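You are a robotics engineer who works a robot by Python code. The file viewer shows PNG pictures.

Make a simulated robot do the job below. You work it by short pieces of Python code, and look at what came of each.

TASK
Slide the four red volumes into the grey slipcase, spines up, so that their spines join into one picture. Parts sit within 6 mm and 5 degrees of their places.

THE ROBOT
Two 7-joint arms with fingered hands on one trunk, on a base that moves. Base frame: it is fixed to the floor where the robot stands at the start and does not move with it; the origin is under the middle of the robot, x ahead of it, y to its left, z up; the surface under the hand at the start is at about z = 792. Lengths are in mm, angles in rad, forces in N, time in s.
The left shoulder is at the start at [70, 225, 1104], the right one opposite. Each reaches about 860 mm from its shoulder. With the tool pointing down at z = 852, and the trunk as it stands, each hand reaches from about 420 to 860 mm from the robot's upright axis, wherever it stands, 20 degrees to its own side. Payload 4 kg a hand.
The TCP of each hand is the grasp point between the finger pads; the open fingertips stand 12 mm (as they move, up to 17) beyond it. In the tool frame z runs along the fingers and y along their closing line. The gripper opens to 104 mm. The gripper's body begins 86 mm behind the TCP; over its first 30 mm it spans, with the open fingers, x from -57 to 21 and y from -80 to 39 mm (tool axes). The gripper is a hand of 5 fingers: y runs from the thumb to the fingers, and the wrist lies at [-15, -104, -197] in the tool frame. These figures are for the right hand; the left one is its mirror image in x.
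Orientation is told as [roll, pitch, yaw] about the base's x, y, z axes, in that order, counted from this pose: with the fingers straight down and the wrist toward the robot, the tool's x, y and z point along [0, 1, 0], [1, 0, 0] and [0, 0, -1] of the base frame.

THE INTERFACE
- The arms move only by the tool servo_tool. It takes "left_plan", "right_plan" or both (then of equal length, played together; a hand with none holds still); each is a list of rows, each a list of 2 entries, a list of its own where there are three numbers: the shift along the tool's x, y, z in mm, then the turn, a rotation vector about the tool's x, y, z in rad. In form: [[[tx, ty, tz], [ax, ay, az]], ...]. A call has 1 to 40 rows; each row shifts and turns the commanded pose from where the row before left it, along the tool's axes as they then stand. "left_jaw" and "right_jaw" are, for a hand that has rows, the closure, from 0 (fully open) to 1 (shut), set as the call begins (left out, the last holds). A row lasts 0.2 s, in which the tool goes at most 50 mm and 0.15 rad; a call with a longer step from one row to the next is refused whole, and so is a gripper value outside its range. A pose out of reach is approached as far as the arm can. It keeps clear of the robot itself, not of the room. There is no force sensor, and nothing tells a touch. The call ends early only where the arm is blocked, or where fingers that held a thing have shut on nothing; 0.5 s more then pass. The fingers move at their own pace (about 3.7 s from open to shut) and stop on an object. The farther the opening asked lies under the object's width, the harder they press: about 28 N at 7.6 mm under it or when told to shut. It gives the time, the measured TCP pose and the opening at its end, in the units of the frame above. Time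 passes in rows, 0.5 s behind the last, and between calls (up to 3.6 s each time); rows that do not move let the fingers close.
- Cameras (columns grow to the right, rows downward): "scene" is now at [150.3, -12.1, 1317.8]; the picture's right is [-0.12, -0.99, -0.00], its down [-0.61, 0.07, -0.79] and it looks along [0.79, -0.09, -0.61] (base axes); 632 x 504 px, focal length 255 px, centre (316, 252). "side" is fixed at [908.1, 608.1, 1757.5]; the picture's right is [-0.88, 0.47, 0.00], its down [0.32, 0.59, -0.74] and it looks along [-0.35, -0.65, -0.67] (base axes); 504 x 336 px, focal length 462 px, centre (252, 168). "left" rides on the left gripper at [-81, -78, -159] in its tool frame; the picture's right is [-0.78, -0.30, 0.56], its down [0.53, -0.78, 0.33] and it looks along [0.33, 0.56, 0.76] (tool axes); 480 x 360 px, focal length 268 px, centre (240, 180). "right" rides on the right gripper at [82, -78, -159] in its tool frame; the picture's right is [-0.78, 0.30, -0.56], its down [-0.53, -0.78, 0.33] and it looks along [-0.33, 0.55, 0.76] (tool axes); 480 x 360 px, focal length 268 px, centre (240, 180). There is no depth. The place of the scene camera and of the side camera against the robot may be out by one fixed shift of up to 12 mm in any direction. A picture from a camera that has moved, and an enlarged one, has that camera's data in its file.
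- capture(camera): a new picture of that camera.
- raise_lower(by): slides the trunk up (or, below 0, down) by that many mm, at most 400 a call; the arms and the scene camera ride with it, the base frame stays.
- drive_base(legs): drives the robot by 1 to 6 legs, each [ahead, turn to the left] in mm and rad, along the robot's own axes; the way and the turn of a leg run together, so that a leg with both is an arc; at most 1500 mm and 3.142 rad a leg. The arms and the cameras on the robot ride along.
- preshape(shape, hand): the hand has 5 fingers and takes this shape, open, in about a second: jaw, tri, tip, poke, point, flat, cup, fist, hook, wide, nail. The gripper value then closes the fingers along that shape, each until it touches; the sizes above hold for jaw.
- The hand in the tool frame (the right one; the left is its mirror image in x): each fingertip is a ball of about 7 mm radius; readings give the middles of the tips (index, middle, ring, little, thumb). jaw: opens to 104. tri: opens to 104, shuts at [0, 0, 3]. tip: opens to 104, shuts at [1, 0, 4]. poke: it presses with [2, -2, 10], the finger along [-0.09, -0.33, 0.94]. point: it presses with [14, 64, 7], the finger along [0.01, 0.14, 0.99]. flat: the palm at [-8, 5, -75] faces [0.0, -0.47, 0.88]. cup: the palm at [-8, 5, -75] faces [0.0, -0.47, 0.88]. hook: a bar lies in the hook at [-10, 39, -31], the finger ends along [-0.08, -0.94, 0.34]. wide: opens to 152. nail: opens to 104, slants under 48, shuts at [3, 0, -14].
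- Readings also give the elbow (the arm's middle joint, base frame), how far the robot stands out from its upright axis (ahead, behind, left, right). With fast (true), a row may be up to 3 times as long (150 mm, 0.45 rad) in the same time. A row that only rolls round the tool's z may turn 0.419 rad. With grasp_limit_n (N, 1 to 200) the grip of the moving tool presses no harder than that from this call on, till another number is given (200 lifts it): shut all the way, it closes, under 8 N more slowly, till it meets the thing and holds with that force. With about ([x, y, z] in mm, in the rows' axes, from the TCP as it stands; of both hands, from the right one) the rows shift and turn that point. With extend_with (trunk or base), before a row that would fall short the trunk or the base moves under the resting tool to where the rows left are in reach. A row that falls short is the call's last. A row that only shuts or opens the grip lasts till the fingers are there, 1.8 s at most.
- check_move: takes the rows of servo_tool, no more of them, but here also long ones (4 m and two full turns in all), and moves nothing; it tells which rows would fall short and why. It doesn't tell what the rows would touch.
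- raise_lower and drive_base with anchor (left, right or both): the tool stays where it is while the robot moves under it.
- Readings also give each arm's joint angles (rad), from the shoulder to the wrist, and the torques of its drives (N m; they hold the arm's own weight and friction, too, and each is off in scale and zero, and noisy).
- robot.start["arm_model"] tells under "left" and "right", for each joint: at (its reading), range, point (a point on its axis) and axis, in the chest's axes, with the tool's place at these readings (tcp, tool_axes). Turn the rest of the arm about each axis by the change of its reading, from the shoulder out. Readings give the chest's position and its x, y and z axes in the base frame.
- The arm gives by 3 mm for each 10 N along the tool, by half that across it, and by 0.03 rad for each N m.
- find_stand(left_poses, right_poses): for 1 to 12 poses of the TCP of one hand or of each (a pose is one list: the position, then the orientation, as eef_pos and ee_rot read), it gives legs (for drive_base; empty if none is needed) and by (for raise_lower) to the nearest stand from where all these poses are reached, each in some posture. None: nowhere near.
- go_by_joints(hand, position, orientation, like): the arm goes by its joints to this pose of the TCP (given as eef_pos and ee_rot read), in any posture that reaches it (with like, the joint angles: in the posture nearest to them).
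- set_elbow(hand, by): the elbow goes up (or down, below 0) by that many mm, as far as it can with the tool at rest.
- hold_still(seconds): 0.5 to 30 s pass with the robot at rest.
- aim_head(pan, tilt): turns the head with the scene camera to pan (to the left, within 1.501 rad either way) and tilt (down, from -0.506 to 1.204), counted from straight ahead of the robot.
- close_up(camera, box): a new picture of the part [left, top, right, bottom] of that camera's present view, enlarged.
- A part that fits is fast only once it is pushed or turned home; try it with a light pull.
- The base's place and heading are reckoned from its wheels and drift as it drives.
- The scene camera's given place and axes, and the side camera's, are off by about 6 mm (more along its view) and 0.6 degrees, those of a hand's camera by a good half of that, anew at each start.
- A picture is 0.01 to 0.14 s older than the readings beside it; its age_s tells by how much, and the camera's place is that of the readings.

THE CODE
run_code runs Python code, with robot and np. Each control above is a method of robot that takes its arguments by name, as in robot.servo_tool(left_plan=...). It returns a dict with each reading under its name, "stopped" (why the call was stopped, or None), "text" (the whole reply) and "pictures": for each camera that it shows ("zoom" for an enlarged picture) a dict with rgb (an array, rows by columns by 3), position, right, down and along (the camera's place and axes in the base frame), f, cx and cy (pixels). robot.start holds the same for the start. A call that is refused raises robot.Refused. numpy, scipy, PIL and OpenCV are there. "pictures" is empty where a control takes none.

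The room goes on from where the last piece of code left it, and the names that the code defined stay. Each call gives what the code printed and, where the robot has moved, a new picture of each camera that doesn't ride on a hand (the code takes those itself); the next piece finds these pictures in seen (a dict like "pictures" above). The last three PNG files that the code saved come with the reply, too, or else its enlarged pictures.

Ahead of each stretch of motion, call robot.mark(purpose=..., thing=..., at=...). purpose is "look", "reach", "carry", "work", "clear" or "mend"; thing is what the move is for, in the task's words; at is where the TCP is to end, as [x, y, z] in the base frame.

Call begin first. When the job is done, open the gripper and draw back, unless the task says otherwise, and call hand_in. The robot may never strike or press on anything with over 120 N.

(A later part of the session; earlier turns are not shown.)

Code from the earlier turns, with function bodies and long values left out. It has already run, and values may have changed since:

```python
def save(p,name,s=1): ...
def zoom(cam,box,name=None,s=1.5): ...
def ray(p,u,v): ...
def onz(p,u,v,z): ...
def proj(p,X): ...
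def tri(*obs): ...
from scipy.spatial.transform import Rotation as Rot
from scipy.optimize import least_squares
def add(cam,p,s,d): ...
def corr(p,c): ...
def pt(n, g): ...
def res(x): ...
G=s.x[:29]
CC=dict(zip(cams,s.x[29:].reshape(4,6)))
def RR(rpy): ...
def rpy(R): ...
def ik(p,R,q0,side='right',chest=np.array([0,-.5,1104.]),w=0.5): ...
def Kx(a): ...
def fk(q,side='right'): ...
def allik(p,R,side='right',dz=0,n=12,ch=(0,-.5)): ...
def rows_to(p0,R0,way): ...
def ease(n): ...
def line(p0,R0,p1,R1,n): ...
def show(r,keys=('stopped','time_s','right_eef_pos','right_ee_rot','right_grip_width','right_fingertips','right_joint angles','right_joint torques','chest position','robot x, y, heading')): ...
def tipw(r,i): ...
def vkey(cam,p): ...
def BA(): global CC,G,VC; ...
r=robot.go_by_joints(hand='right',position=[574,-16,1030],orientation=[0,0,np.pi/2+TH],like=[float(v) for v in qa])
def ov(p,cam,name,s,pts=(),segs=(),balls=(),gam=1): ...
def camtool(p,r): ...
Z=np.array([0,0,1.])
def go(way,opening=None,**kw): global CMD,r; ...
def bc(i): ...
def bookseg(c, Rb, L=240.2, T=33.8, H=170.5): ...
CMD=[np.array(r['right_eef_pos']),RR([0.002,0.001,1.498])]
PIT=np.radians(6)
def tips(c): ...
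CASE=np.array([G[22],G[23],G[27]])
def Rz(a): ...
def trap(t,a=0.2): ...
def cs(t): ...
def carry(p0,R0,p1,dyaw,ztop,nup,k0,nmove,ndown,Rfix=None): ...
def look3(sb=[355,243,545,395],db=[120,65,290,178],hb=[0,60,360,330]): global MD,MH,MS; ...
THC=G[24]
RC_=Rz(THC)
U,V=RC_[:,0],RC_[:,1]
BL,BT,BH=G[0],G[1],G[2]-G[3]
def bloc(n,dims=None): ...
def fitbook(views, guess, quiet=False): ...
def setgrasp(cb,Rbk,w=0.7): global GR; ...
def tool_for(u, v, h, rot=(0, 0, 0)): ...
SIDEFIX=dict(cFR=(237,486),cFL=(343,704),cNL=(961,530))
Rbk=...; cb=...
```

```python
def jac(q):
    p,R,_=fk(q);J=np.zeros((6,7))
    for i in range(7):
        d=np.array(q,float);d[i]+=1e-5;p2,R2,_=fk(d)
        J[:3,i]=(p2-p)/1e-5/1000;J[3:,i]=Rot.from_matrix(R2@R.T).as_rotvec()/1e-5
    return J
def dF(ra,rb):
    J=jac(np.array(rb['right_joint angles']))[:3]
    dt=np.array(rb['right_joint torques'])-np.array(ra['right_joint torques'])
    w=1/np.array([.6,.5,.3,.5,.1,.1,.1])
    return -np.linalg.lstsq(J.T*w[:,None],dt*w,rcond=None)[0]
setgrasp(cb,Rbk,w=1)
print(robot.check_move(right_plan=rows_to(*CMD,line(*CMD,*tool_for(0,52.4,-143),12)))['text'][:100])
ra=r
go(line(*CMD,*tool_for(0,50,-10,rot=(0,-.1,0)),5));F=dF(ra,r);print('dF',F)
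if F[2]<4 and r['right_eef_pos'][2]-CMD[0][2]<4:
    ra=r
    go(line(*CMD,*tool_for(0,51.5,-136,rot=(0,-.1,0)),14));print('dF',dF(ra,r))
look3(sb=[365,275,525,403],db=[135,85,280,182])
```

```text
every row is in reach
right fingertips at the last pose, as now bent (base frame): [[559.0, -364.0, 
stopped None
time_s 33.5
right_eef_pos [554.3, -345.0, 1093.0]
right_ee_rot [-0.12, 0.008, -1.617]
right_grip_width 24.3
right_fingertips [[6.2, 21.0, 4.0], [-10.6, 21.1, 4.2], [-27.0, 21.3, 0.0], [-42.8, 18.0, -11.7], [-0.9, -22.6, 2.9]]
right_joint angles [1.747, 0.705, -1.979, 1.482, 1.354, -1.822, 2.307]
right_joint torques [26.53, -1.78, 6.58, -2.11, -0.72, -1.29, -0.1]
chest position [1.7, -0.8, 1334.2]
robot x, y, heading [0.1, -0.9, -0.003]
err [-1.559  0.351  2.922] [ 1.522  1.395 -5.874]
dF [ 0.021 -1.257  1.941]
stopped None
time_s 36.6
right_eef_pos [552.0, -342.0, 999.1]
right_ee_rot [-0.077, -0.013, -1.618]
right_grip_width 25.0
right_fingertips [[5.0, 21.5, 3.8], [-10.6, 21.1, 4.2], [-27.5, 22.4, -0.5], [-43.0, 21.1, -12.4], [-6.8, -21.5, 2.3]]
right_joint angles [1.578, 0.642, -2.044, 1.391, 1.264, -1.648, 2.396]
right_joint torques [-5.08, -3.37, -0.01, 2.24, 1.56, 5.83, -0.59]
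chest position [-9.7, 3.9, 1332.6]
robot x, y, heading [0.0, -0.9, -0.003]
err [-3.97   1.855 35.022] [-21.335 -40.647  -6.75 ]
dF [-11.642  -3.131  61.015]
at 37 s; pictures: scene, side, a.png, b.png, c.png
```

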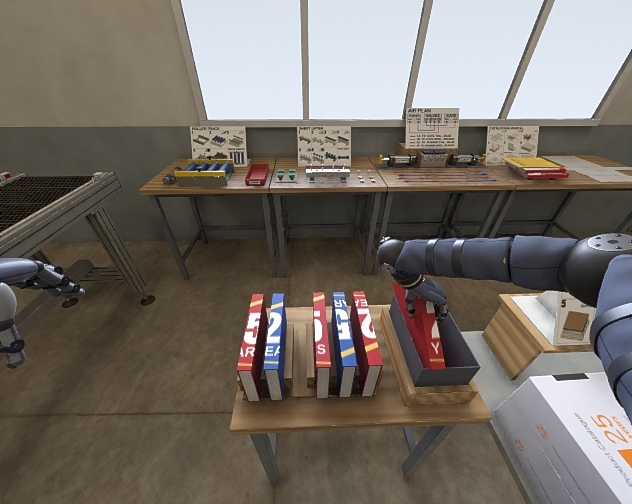

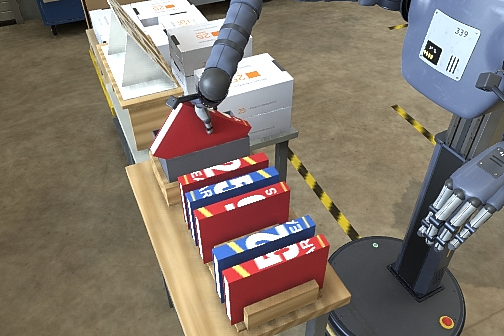

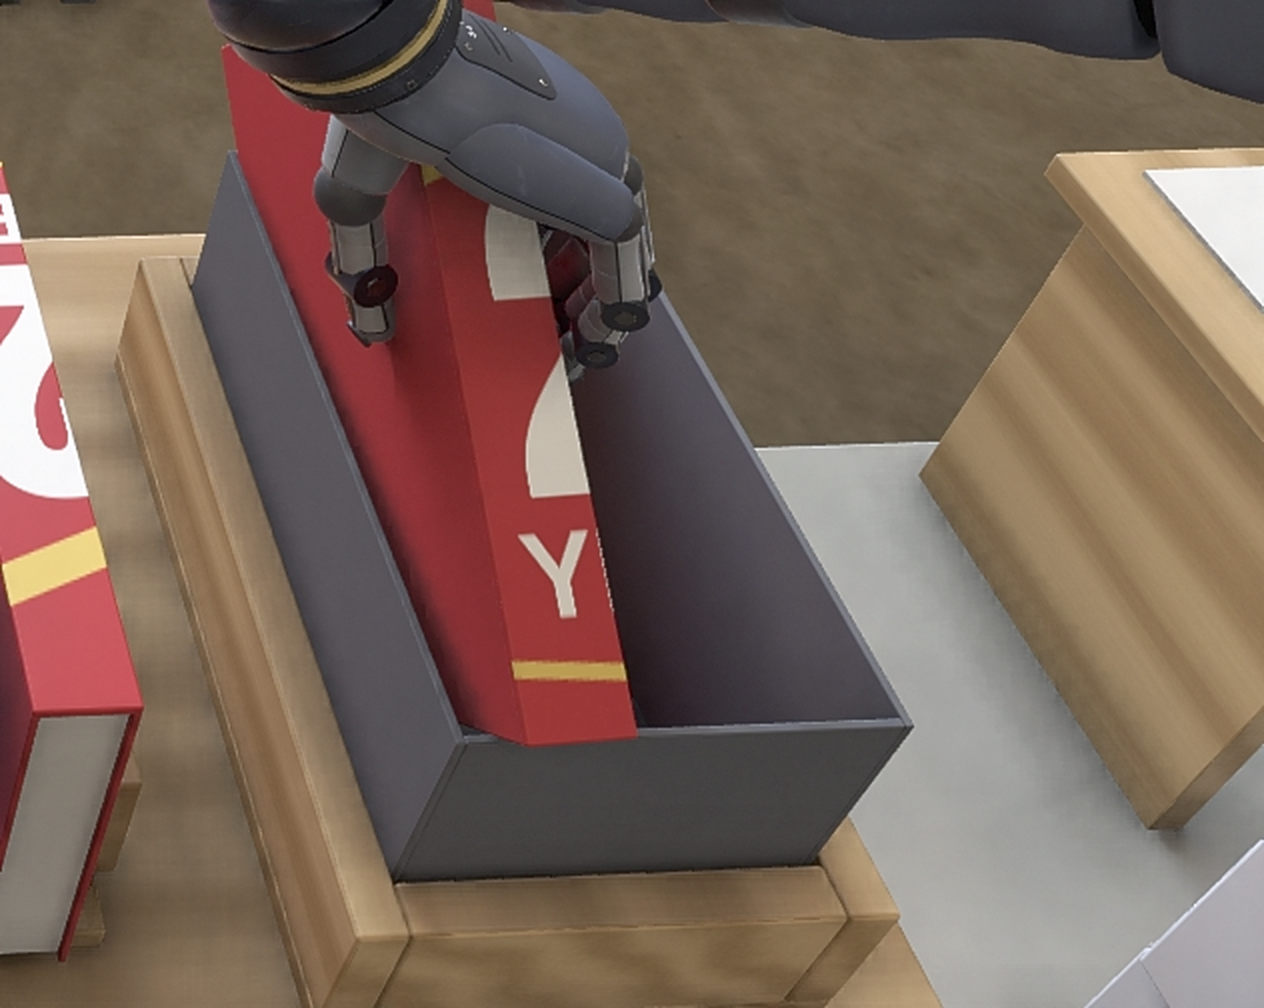

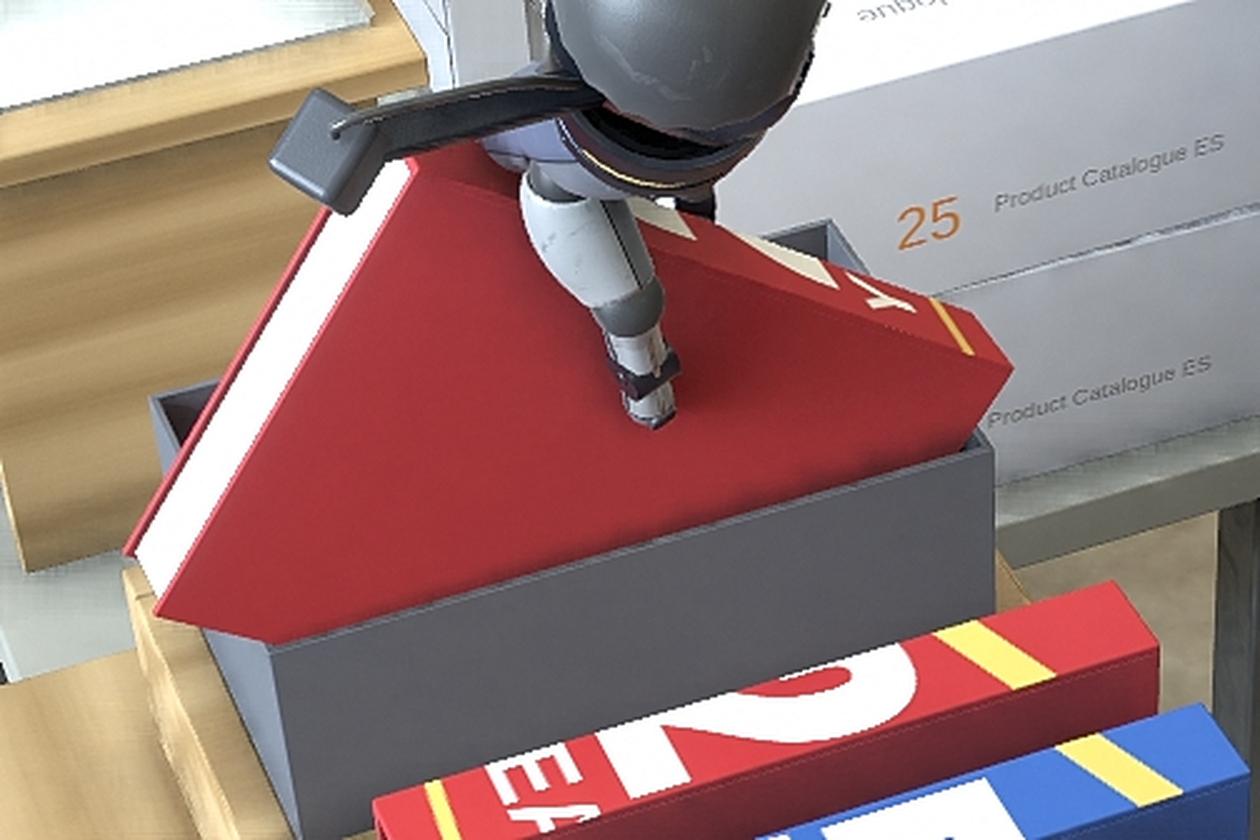

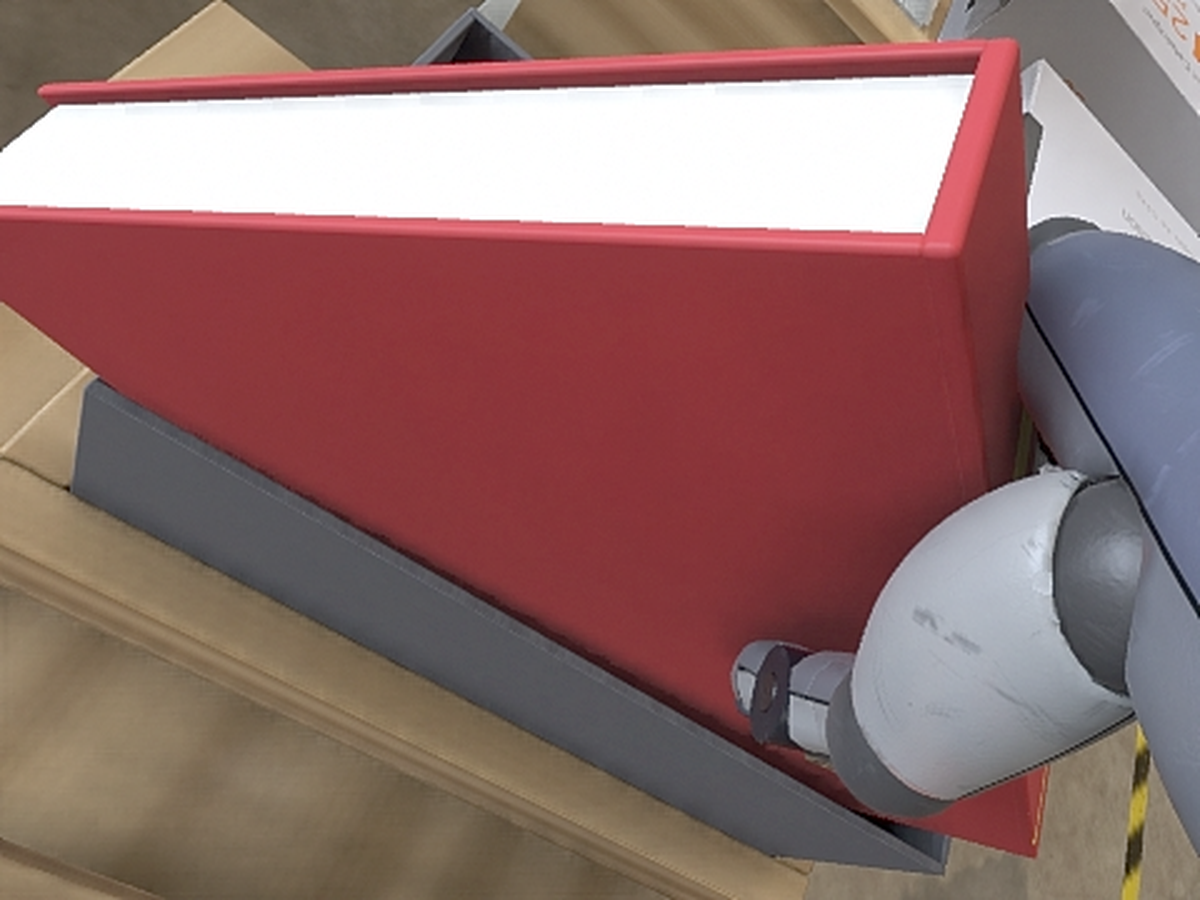

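```python
print(r['text'])
cb,Rbk=fitbook([('scene',MS,2,dict(FLb=(221,48),NL=(527,745),NR=(637,738),cFL=(229,151),cNL=(458,744),cNR=(914,725),b6NR=(143,708),b6NL=(34,712))),
('side',MD,2.5,dict(FL=(419,166),NR=(976,309),NL=(1014,368),FLb=(155,614),FRb=(122,552),cFR=(148,397),cFL=(272,652),cNL=(994,448),cNR=(830,219))),
('right',MH,2.5,dict(FR=(1020,39),FL=(961,257),FRb=(37,86),NL=(1036,858),cFL=(86,385),cNL=(944,875)))],[-40,50,90,0,-.65,0][:3])
print(robot.check_move(right_plan=[[[0,0,0],[0,0,0]]])['text'])
```

```text
time_s: 36.6
left_eef_pos: [420.1, 344.3, 1232.9]
left_ee_rot: [-0.005, -0.009, 0.001]
left_grip_width: 103.8
left_shape: jaw
left_fingertips: [[-6.4, 58.0, 2.9], [11.0, 58.8, 3.8], [27.7, 60.2, 0.1], [42.2, 58.2, -19.3], [-1.0, -58.5, 2.3]]
left_joint angles: [1.377, 1.522, -1.011, 2.288, 1.358, -1.386, 0.773]
left_joint torques: [9.08, 2.12, 9.06, -1.23, -0.65, 0.31, -0.23]
left_elbow: [104.9, 553.3, 1333.6]
right_eef_pos: [552.0, -342.0, 999.1]
right_ee_rot: [-0.077, -0.013, -1.618]
right_grip_width: 25.0
right_shape: jaw
right_fingertips: [[5.0, 21.5, 3.8], [-10.6, 21.1, 4.2], [-27.5, 22.4, -0.5], [-43.0, 21.1, -12.4], [-6.8, -21.5, 2.3]]
right_joint angles: [1.578, 0.642, -2.044, 1.391, 1.264, -1.648, 2.396]
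right_joint torques: [-5.08, -3.37, -0.01, 2.24, 1.56, 5.83, -0.59]
right_elbow: [344.5, -406.6, 1326.0]
right joints allow a turn about the tool's z of: [1.396, -1.745]
trunk travel left (down, up): [-828.0, 112.0]
robot x, y, heading: [0.0, -0.9, -0.003]
stands out: [613.0, 270.0, 627.0, 484.0]
chest position: [-9.7, 3.9, 1332.6]
chest axes: [[1.0, -0.0004, 0.0085], [0.0004, 1.0, -0.003], [-0.0085, 0.003, 1.0]]
head pan, tilt: [-0.115, 0.654]
rms 1.13 max 2.29 top centre [-39.676  50.664  94.003] [0.175 0.292 0.28 ] rot deg [ -0.776 -36.181   2.265] [0.163 0.074 0.078] dims [240.423  33.183 170.444]
FLb [157.4  72.1  26.9]
FRb [158.4  38.9  27.8]
NLb [ -36.5   62.2 -114.9]
NRb [ -35.4   29.  -114.1]
FL [ 56.7  72.2 164.5]
FR [ 57.8  39.  165.3]
NL [-137.2   62.3   22.7]
NR [-136.1   29.1   23.5]
every row is in reach
right fingertips at the last pose, as now bent (base frame): [[559.0, -364.0, 960.0], [543.0, -364.0, 962.0], [527.0, -364.0, 968.0], [514.0, -363.0, 982.0], [549.0, -321.0, 964.0]]
at 37 s; pictures: scene, side
```

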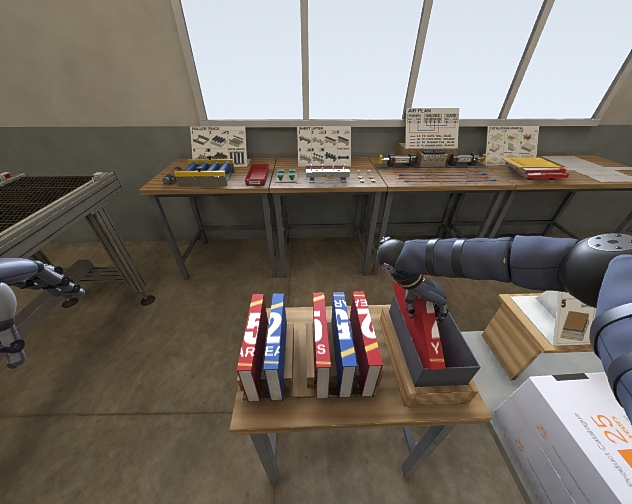

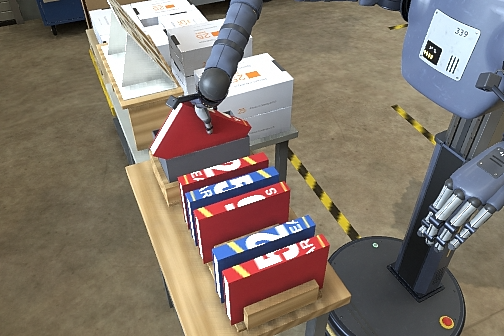

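```python
# standard grasp in book axes, for the turned hand (thumb on the left)
RGM=Rot.from_rotvec([0,PIT,0]).as_matrix()@RR([0,0,-np.pi/2])
pg=cb+Rbk@np.array([2,0,-10.5]);Rg=Rbk@RGM
pe=CMD[0]+np.array([-1.5,0.5,28])
print(pg,rpy(Rg))
c=robot.check_move(right_plan=rows_to(*CMD,[(pe,CMD[1])]+line(pe,CMD[1],pg,Rg,9)));print(c['text'])
robot.mark(purpose='mend',thing='red volume with the Y, tilted on the slipcase rim: ease off and grip again',at=[float(v) for v in pg])
go(line(*CMD,pe,CMD[1],6));print('dF',dF(ra,r))
look3(sb=[365,265,530,397],db=[135,85,280,182])
```

```text
[ 518.487 -341.451 1027.919] [ 0.526 -0.025 -1.612]
every row is in reach
right fingertips at the last pose, as now bent (base frame): [[524.0, -362.0, 1029.0], [510.0, -362.0, 1021.0], [493.0, -362.0, 1016.0], [474.0, -360.0, 1018.0], [514.0, -319.0, 1023.0]]
stopped None
time_s 37.9
right_eef_pos [551.8, -342.2, 1000.2]
right_ee_rot [-0.091, -0.003, -1.611]
right_grip_width 24.4
right_fingertips [[5.4, 21.0, 4.1], [-9.6, 21.2, 3.8], [-27.2, 21.9, -0.1], [-43.0, 21.1, -12.4], [-5.1, -21.6, 3.0]]
right_joint angles [1.59, 0.663, -2.033, 1.431, 1.271, -1.665, 2.398]
right_joint torques [23.18, -0.84, 5.54, -2.14, -0.85, 0.46, -0.41]
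chest position [-2.1, 0.3, 1332.0]
robot x, y, heading [0.1, -0.9, -0.003]
err [-2.67   1.155  8.122] [-10.64  -27.134   0.066]
dF [-5.021  0.084 11.173]
at 38 s; pictures: scene, side, a.png, b.png, c.png
```

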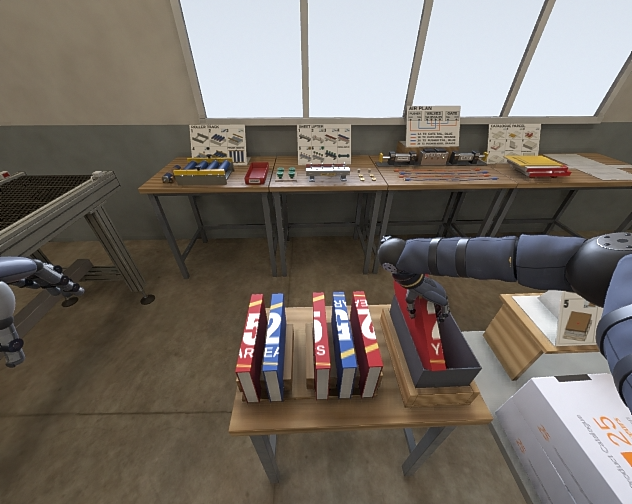

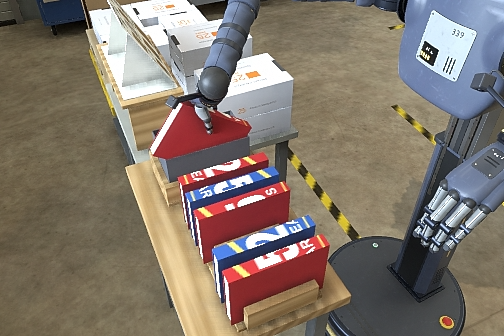

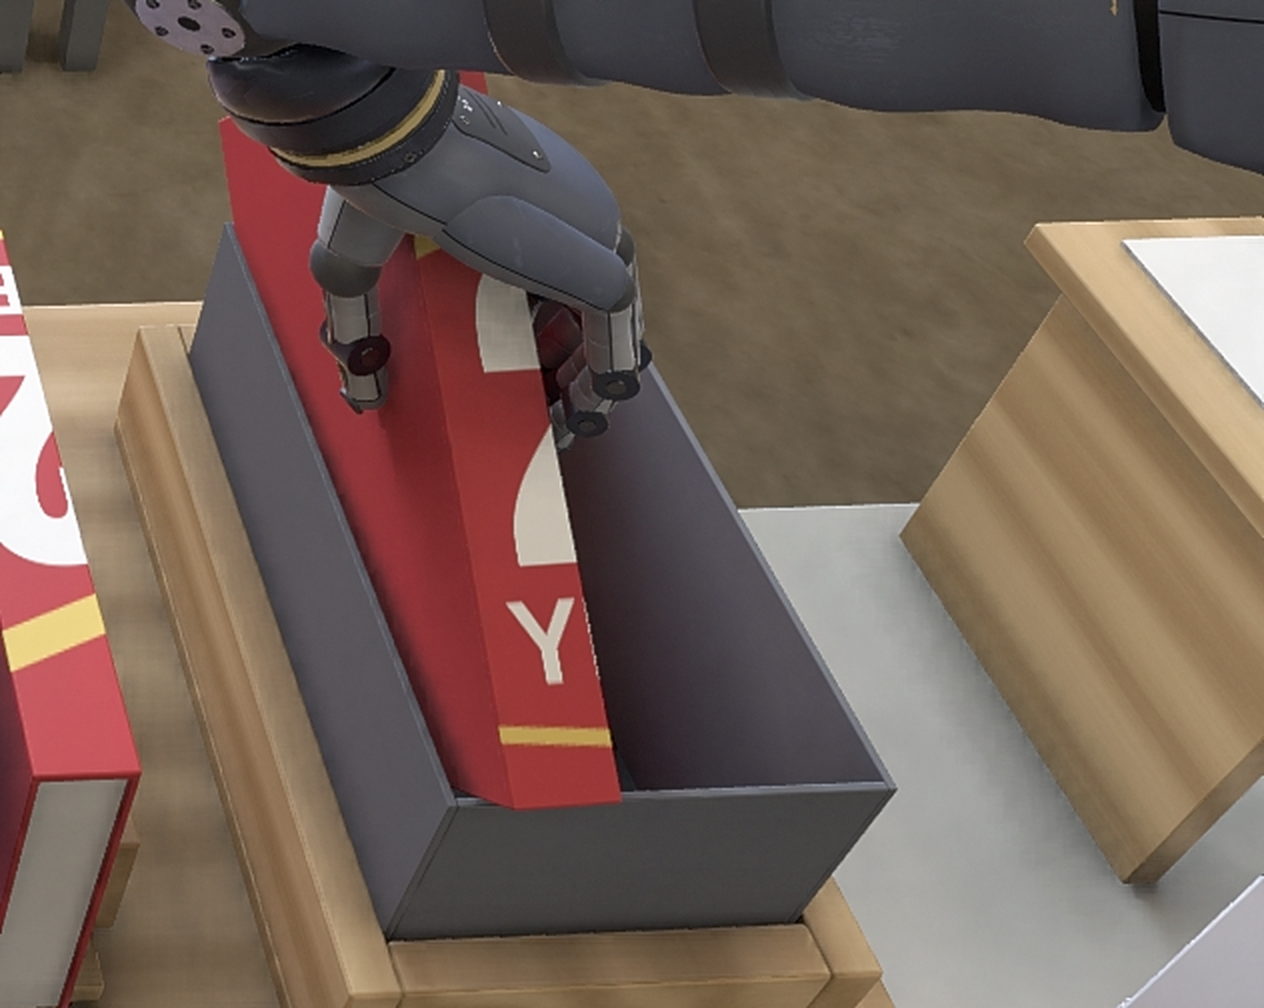

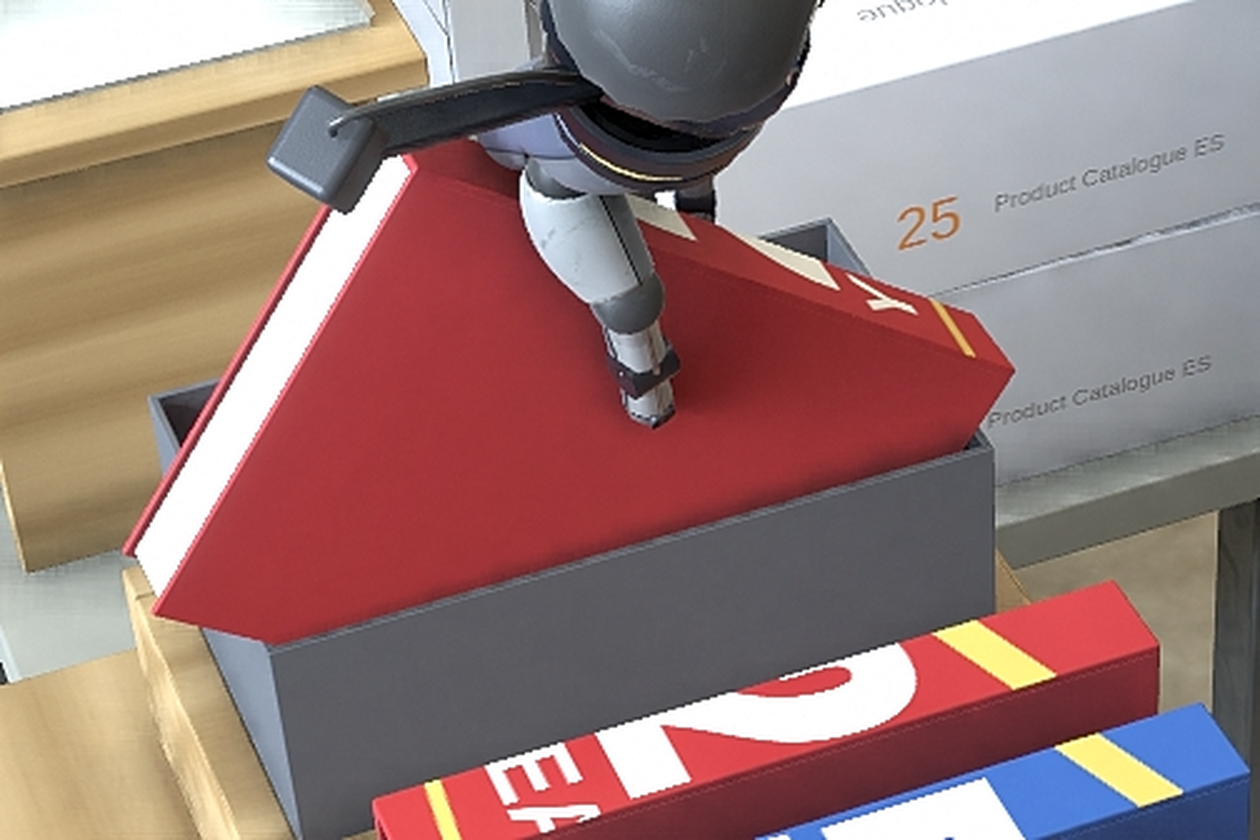

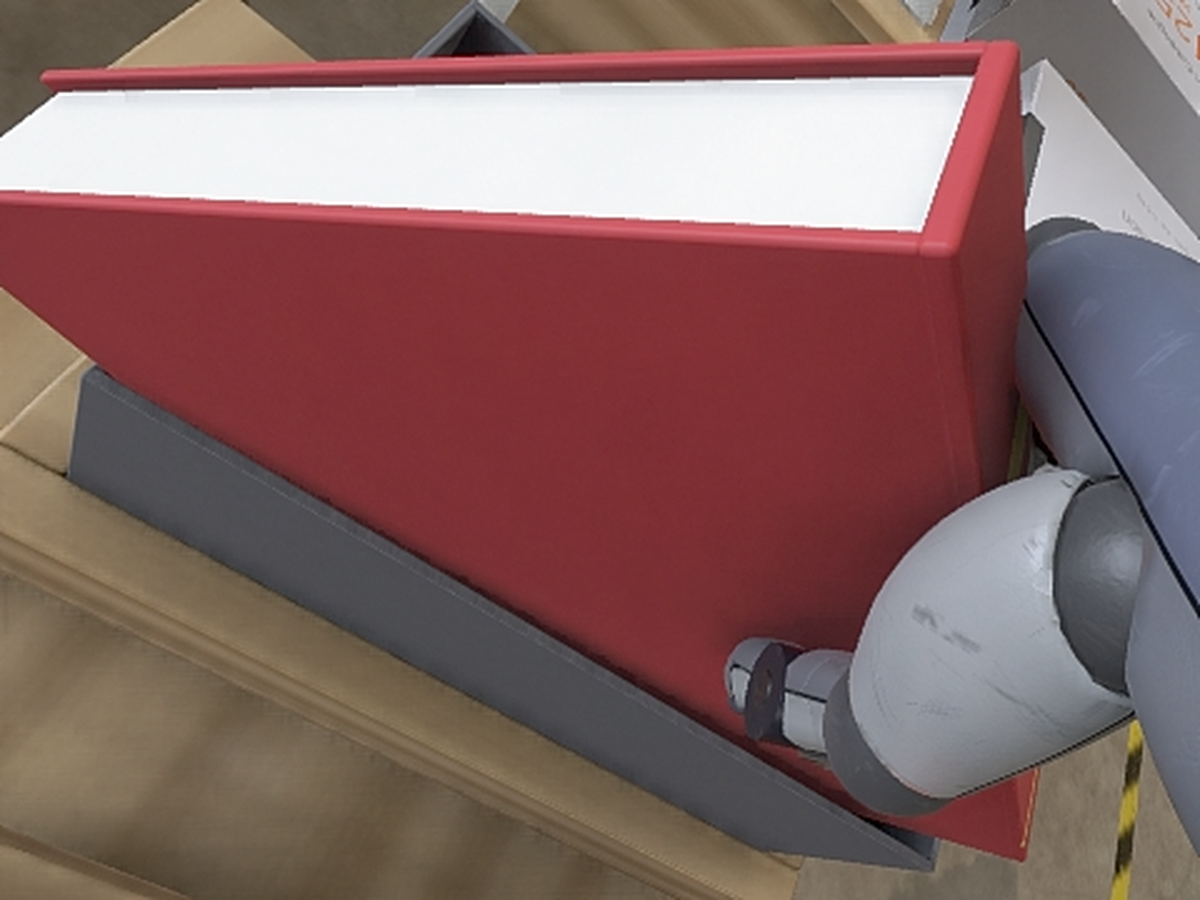

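```python
pm=np.array(r['right_eef_pos']);Rm=RR(r['right_ee_rot'])
a=(pm+np.array([0.5,0,-5]),Rm)
way=[a,(pm+np.array([0,0,-3]),Rm),(pm+np.array([-1,0,0]),Rm)]
way+=line(*way[-1],pg,Rg,9)
go(way,opening=48)
look3(sb=[365,265,530,397],db=[135,85,280,182])
```

```text
stopped None
time_s 41.4
right_eef_pos [518.8, -340.4, 1029.1]
right_ee_rot [0.527, -0.026, -1.612]
right_grip_width 48.1
right_fingertips [[6.6, 31.7, 3.7], [-10.5, 31.5, 4.3], [-28.2, 32.4, 0.5], [-41.6, 33.7, -11.6], [0.1, -31.8, 2.8]]
right_joint angles [1.463, 0.948, -1.927, 2.04, 0.646, -1.735, 3.009]
right_joint torques [16.23, 0.48, 4.79, 0.76, -0.65, -0.71, -0.06]
chest position [-0.6, -0.2, 1334.0]
robot x, y, heading [0.1, -0.9, -0.003]
err [0.313 1.051 1.181] [-1.293 -0.513 -0.149]
at 41 s; pictures: scene, side, a.png, b.png, c.png
```

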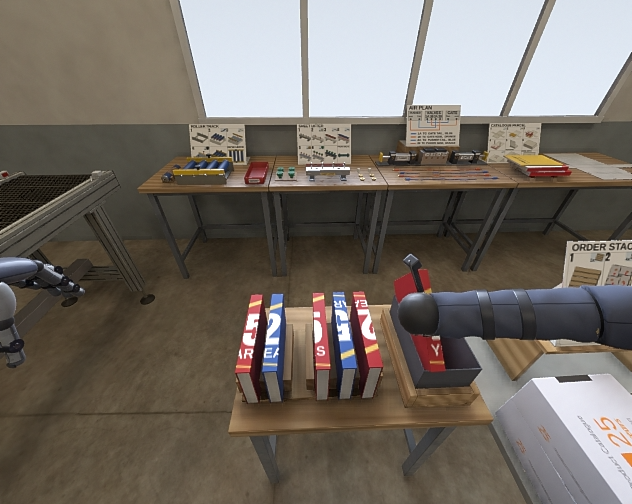

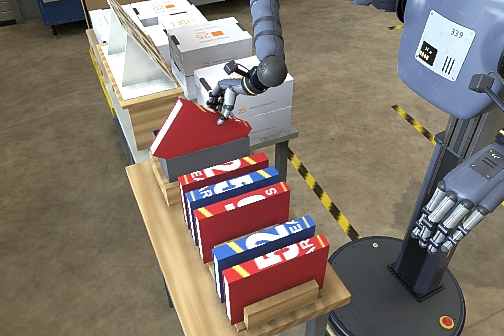

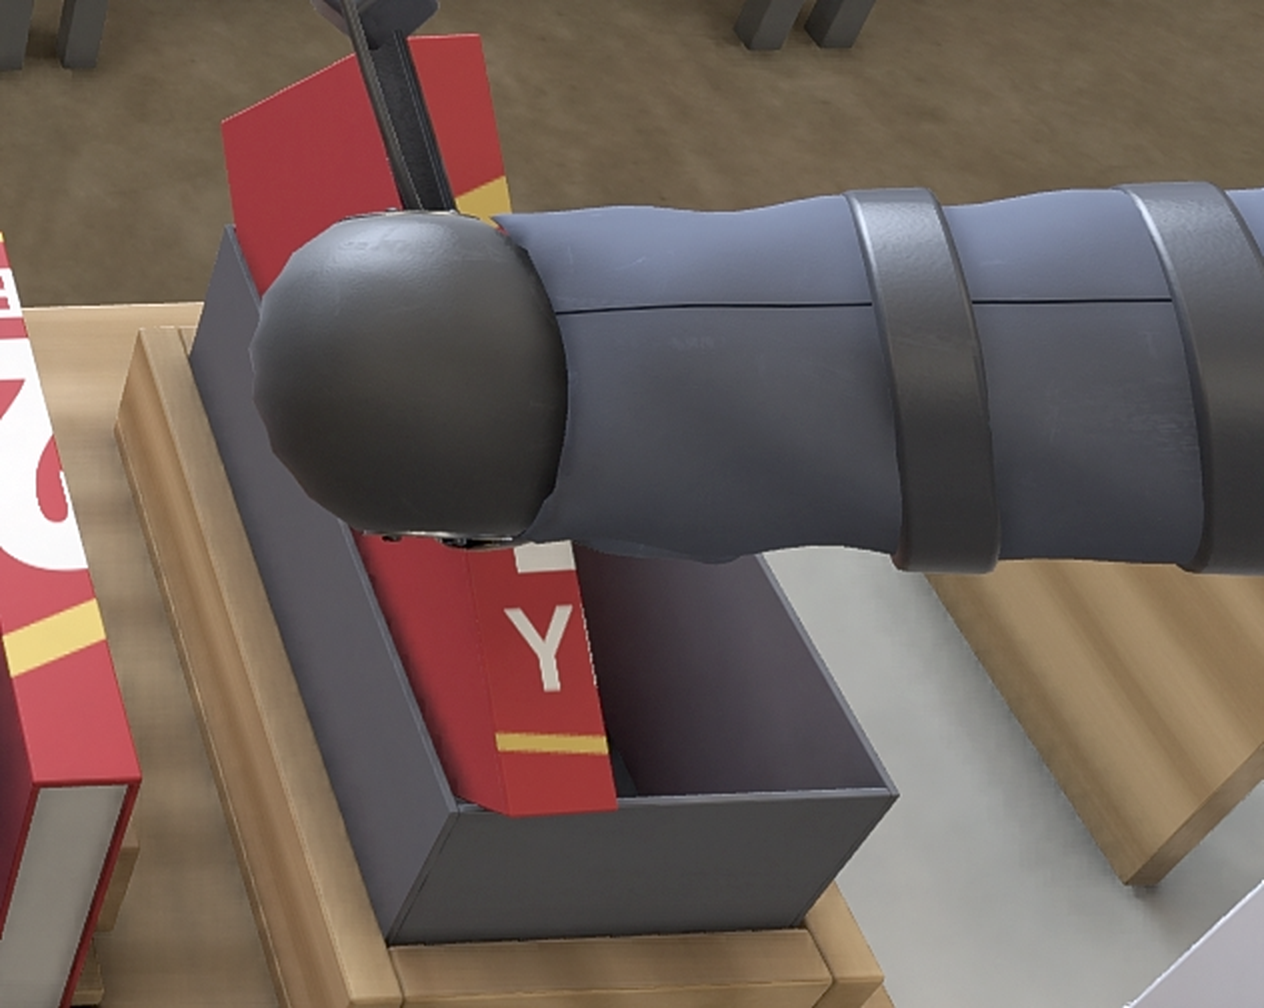

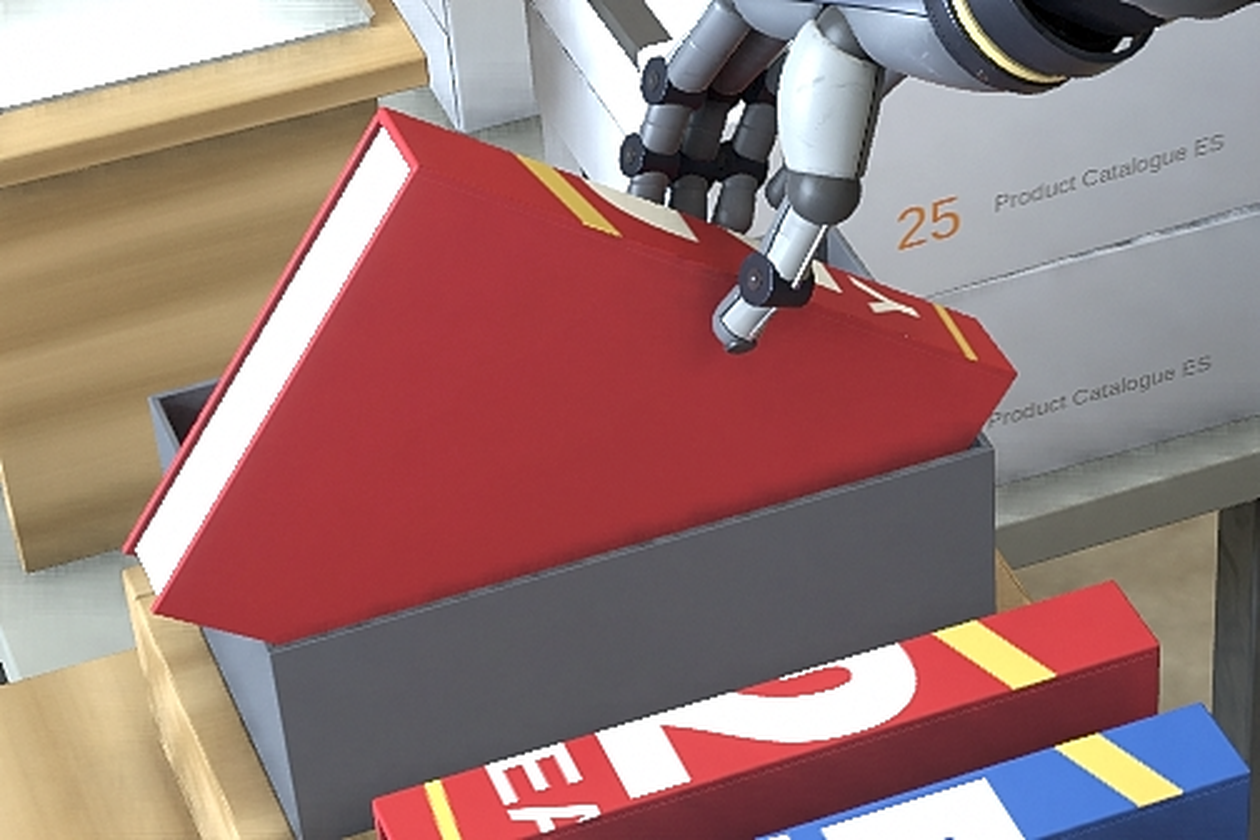

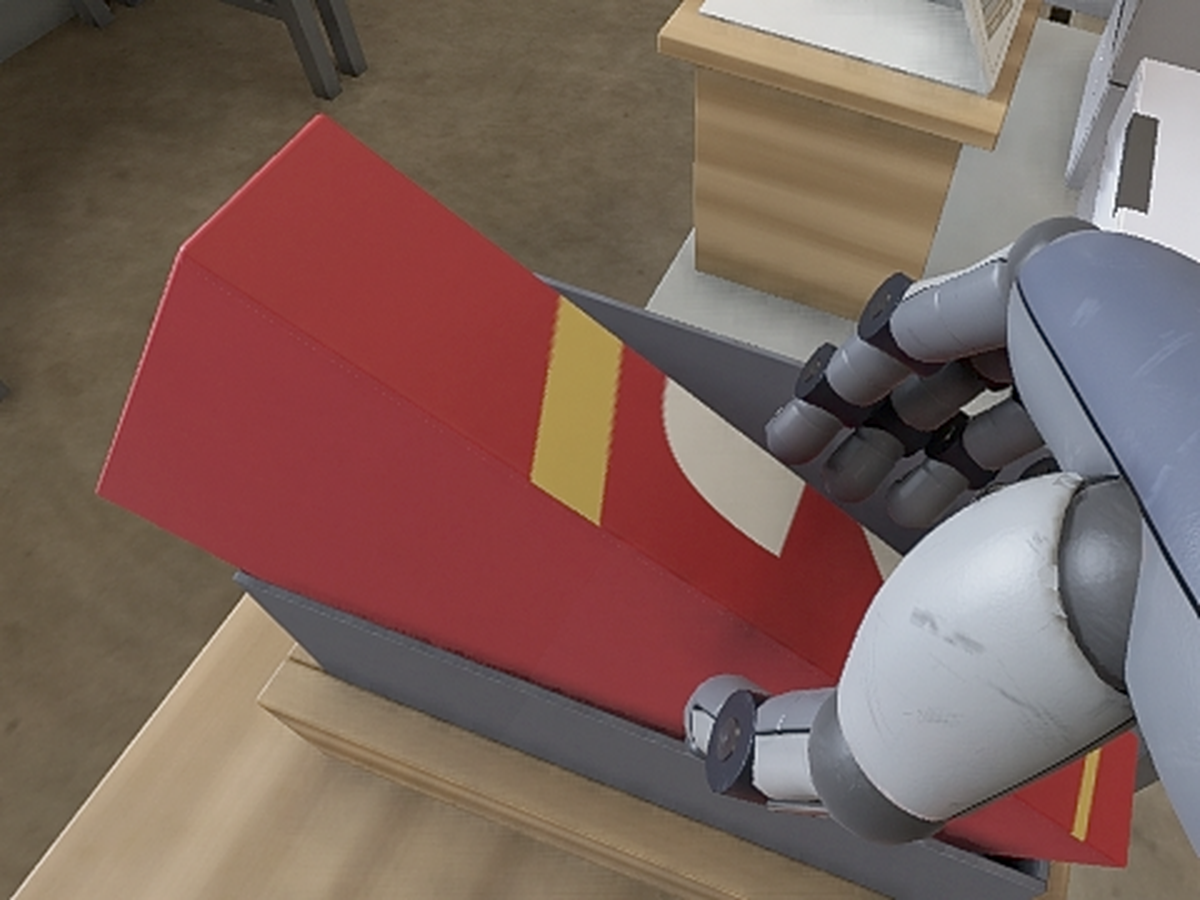

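```python
SIDEFIX2=dict(cFR=(148,397),cFL=(272,652),cNL=(994,448))
cb,Rbk=fitbook([('scene',MS,2,dict(FLb=(221,124),FR=(481,34),NL=(508,816),NR=(617,810),cFL=(227,226),cNL=(452,813),cNR=(899,794),b6NR=(141,778),b6NL=(34,782))),
('side',MD,2.5,dict(FL=(418,165),FR=(384,107),NR=(979,316),NL=(1018,374),FLb=(152,612),FRb=(121,550),**SIDEFIX2)),
('right',MH,2.5,dict(FR=(322,113),FL=(180,249),FLb=(95,492),NL=(1126,868),NR=(1136,735),cFL=(232,578),cNL=(1046,880)))],[-40,50,90])
pg=cb+Rbk@np.array([2,0,-11.3]);print(pg-CMD[0])
go([(pg,CMD[1])]*8,opening=0)
Rc=zoom('right',[0,60,360,330]);ov(Rc,'right','b.png',2.5,gam=.75)
```

```text
rms 1.07 max 3.43 top centre [-39.906  51.623  93.454] [0.175 0.223 0.28 ] rot deg [ -0.489 -36.177   0.923] [0.124 0.069 0.072] dims [240.007  33.535 170.765]
FLb [157.5  70.   26.2]
FRb [158.   36.5  26.7]
NLb [ -36.2   65.7 -115.4]
NRb [ -35.7   32.2 -115. ]
FL [ 56.7  70.5 164.1]
FR [ 57.2  37.  164.5]
NL [-137.    66.3   22.4]
NR [-136.5   32.7   22.8]
[ 0.307  0.864 -1.195]
stopped None
time_s 43.1
right_eef_pos [518.3, -340.8, 1028.0]
right_ee_rot [0.525, -0.028, -1.611]
right_grip_width 23.5
right_fingertips [[7.7, 21.1, 3.7], [-10.6, 21.2, 4.4], [-26.9, 21.1, 2.2], [-41.7, 17.4, -12.8], [0.1, -22.0, 3.0]]
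right_joint angles [1.461, 0.944, -1.929, 2.037, 0.642, -1.735, 3.009]
right_joint torques [16.78, 0.48, 5.45, 1.43, -0.66, -0.36, 0.05]
chest position [-1.1, -0.7, 1334.0]
robot x, y, heading [0.1, -0.9, -0.003]
err [-0.494 -0.213  1.276] [-3.21   1.565  0.799]
at 43 s; pictures: scene, side, b.png
```

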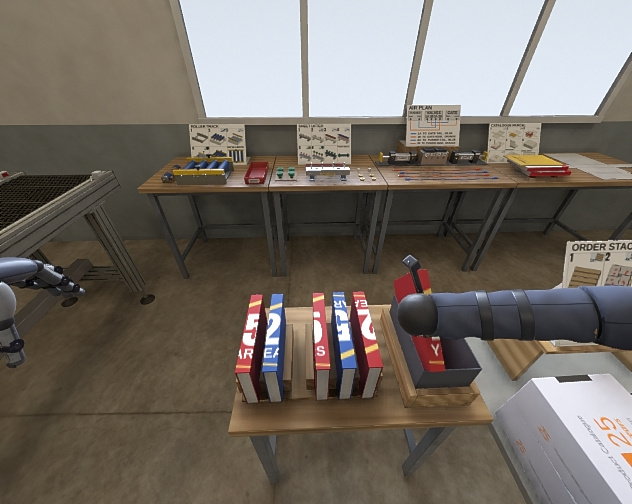

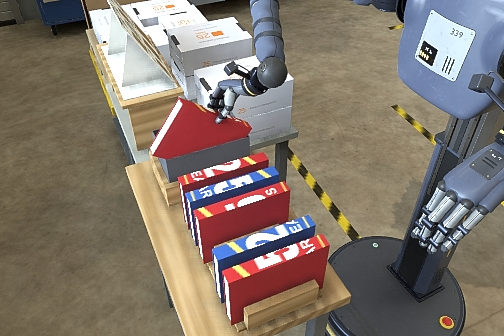

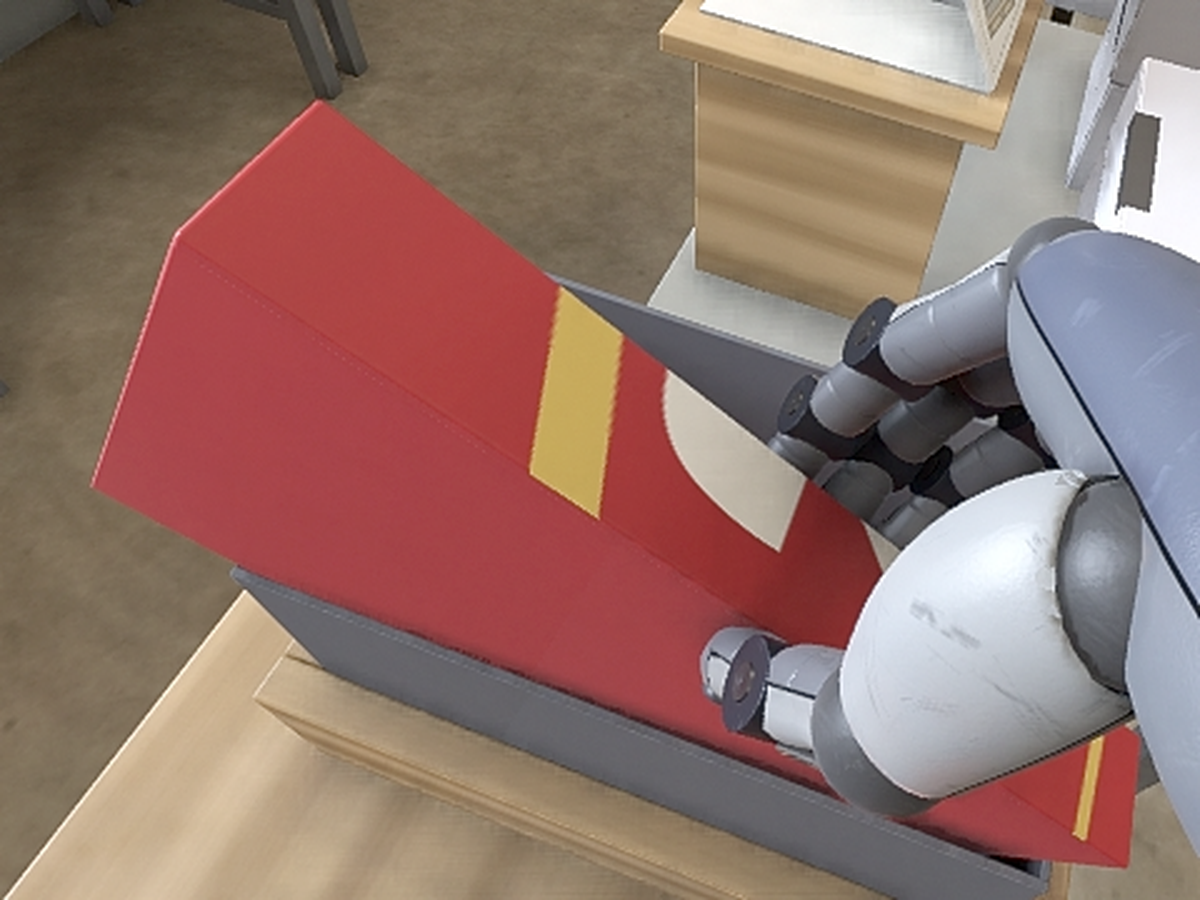

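```python
setgrasp(cb,Rbk,w=1)
piv=CASE+RC_@np.array([121.6,52.5,0]);pl=Rbk.T@(piv-cb)   # pivot in book axes
Rend=RC_@Rot.from_rotvec(np.radians([0,-5,0])).as_matrix()
rv=Rot.from_matrix(Rend@Rbk.T).as_rotvec();way=[]
for s in ease(16):
    Rb=Rot.from_rotvec(rv*s).as_matrix()@Rbk
    pv=piv+(3*min(1,s*8)+3*s**4)*Z-4*V*s**2
    c=pv-Rb@pl;way.append((c+Rb@GR[0],Rb@GR[1]))
print(robot.check_move(right_plan=rows_to(*CMD,way))['text'][:60])
robot.mark(purpose='mend',thing='red volume with the Y: level it over the slipcase',at=[float(v) for v in way[-1][0]])
go(way)
look3(sb=[355,235,555,395],db=[110,65,290,185])
```

```text
every row is in reach
right fingertips at the last pose, as 
stopped None
time_s 46.8
right_eef_pos [586.1, -348.5, 1098.9]
right_ee_rot [-0.014, -0.002, -1.627]
right_grip_width 22.0
right_fingertips [[7.5, 20.1, 3.4], [-10.9, 19.2, 3.4], [-27.1, 20.3, -0.3], [-41.7, 17.4, -12.8], [0.3, -23.1, 2.7]]
right_joint angles [1.648, 0.71, -1.798, 1.431, 1.189, -1.862, 2.299]
right_joint torques [28.01, -0.79, 7.21, -1.61, -1.15, -1.22, 0.15]
chest position [1.9, -0.3, 1331.2]
robot x, y, heading [0.1, -0.9, -0.003]
err [ 1.331  0.172 -0.792] [-2.58  -3.116 -5.887]
at 47 s; pictures: scene, side, a.png, b.png, c.png
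```

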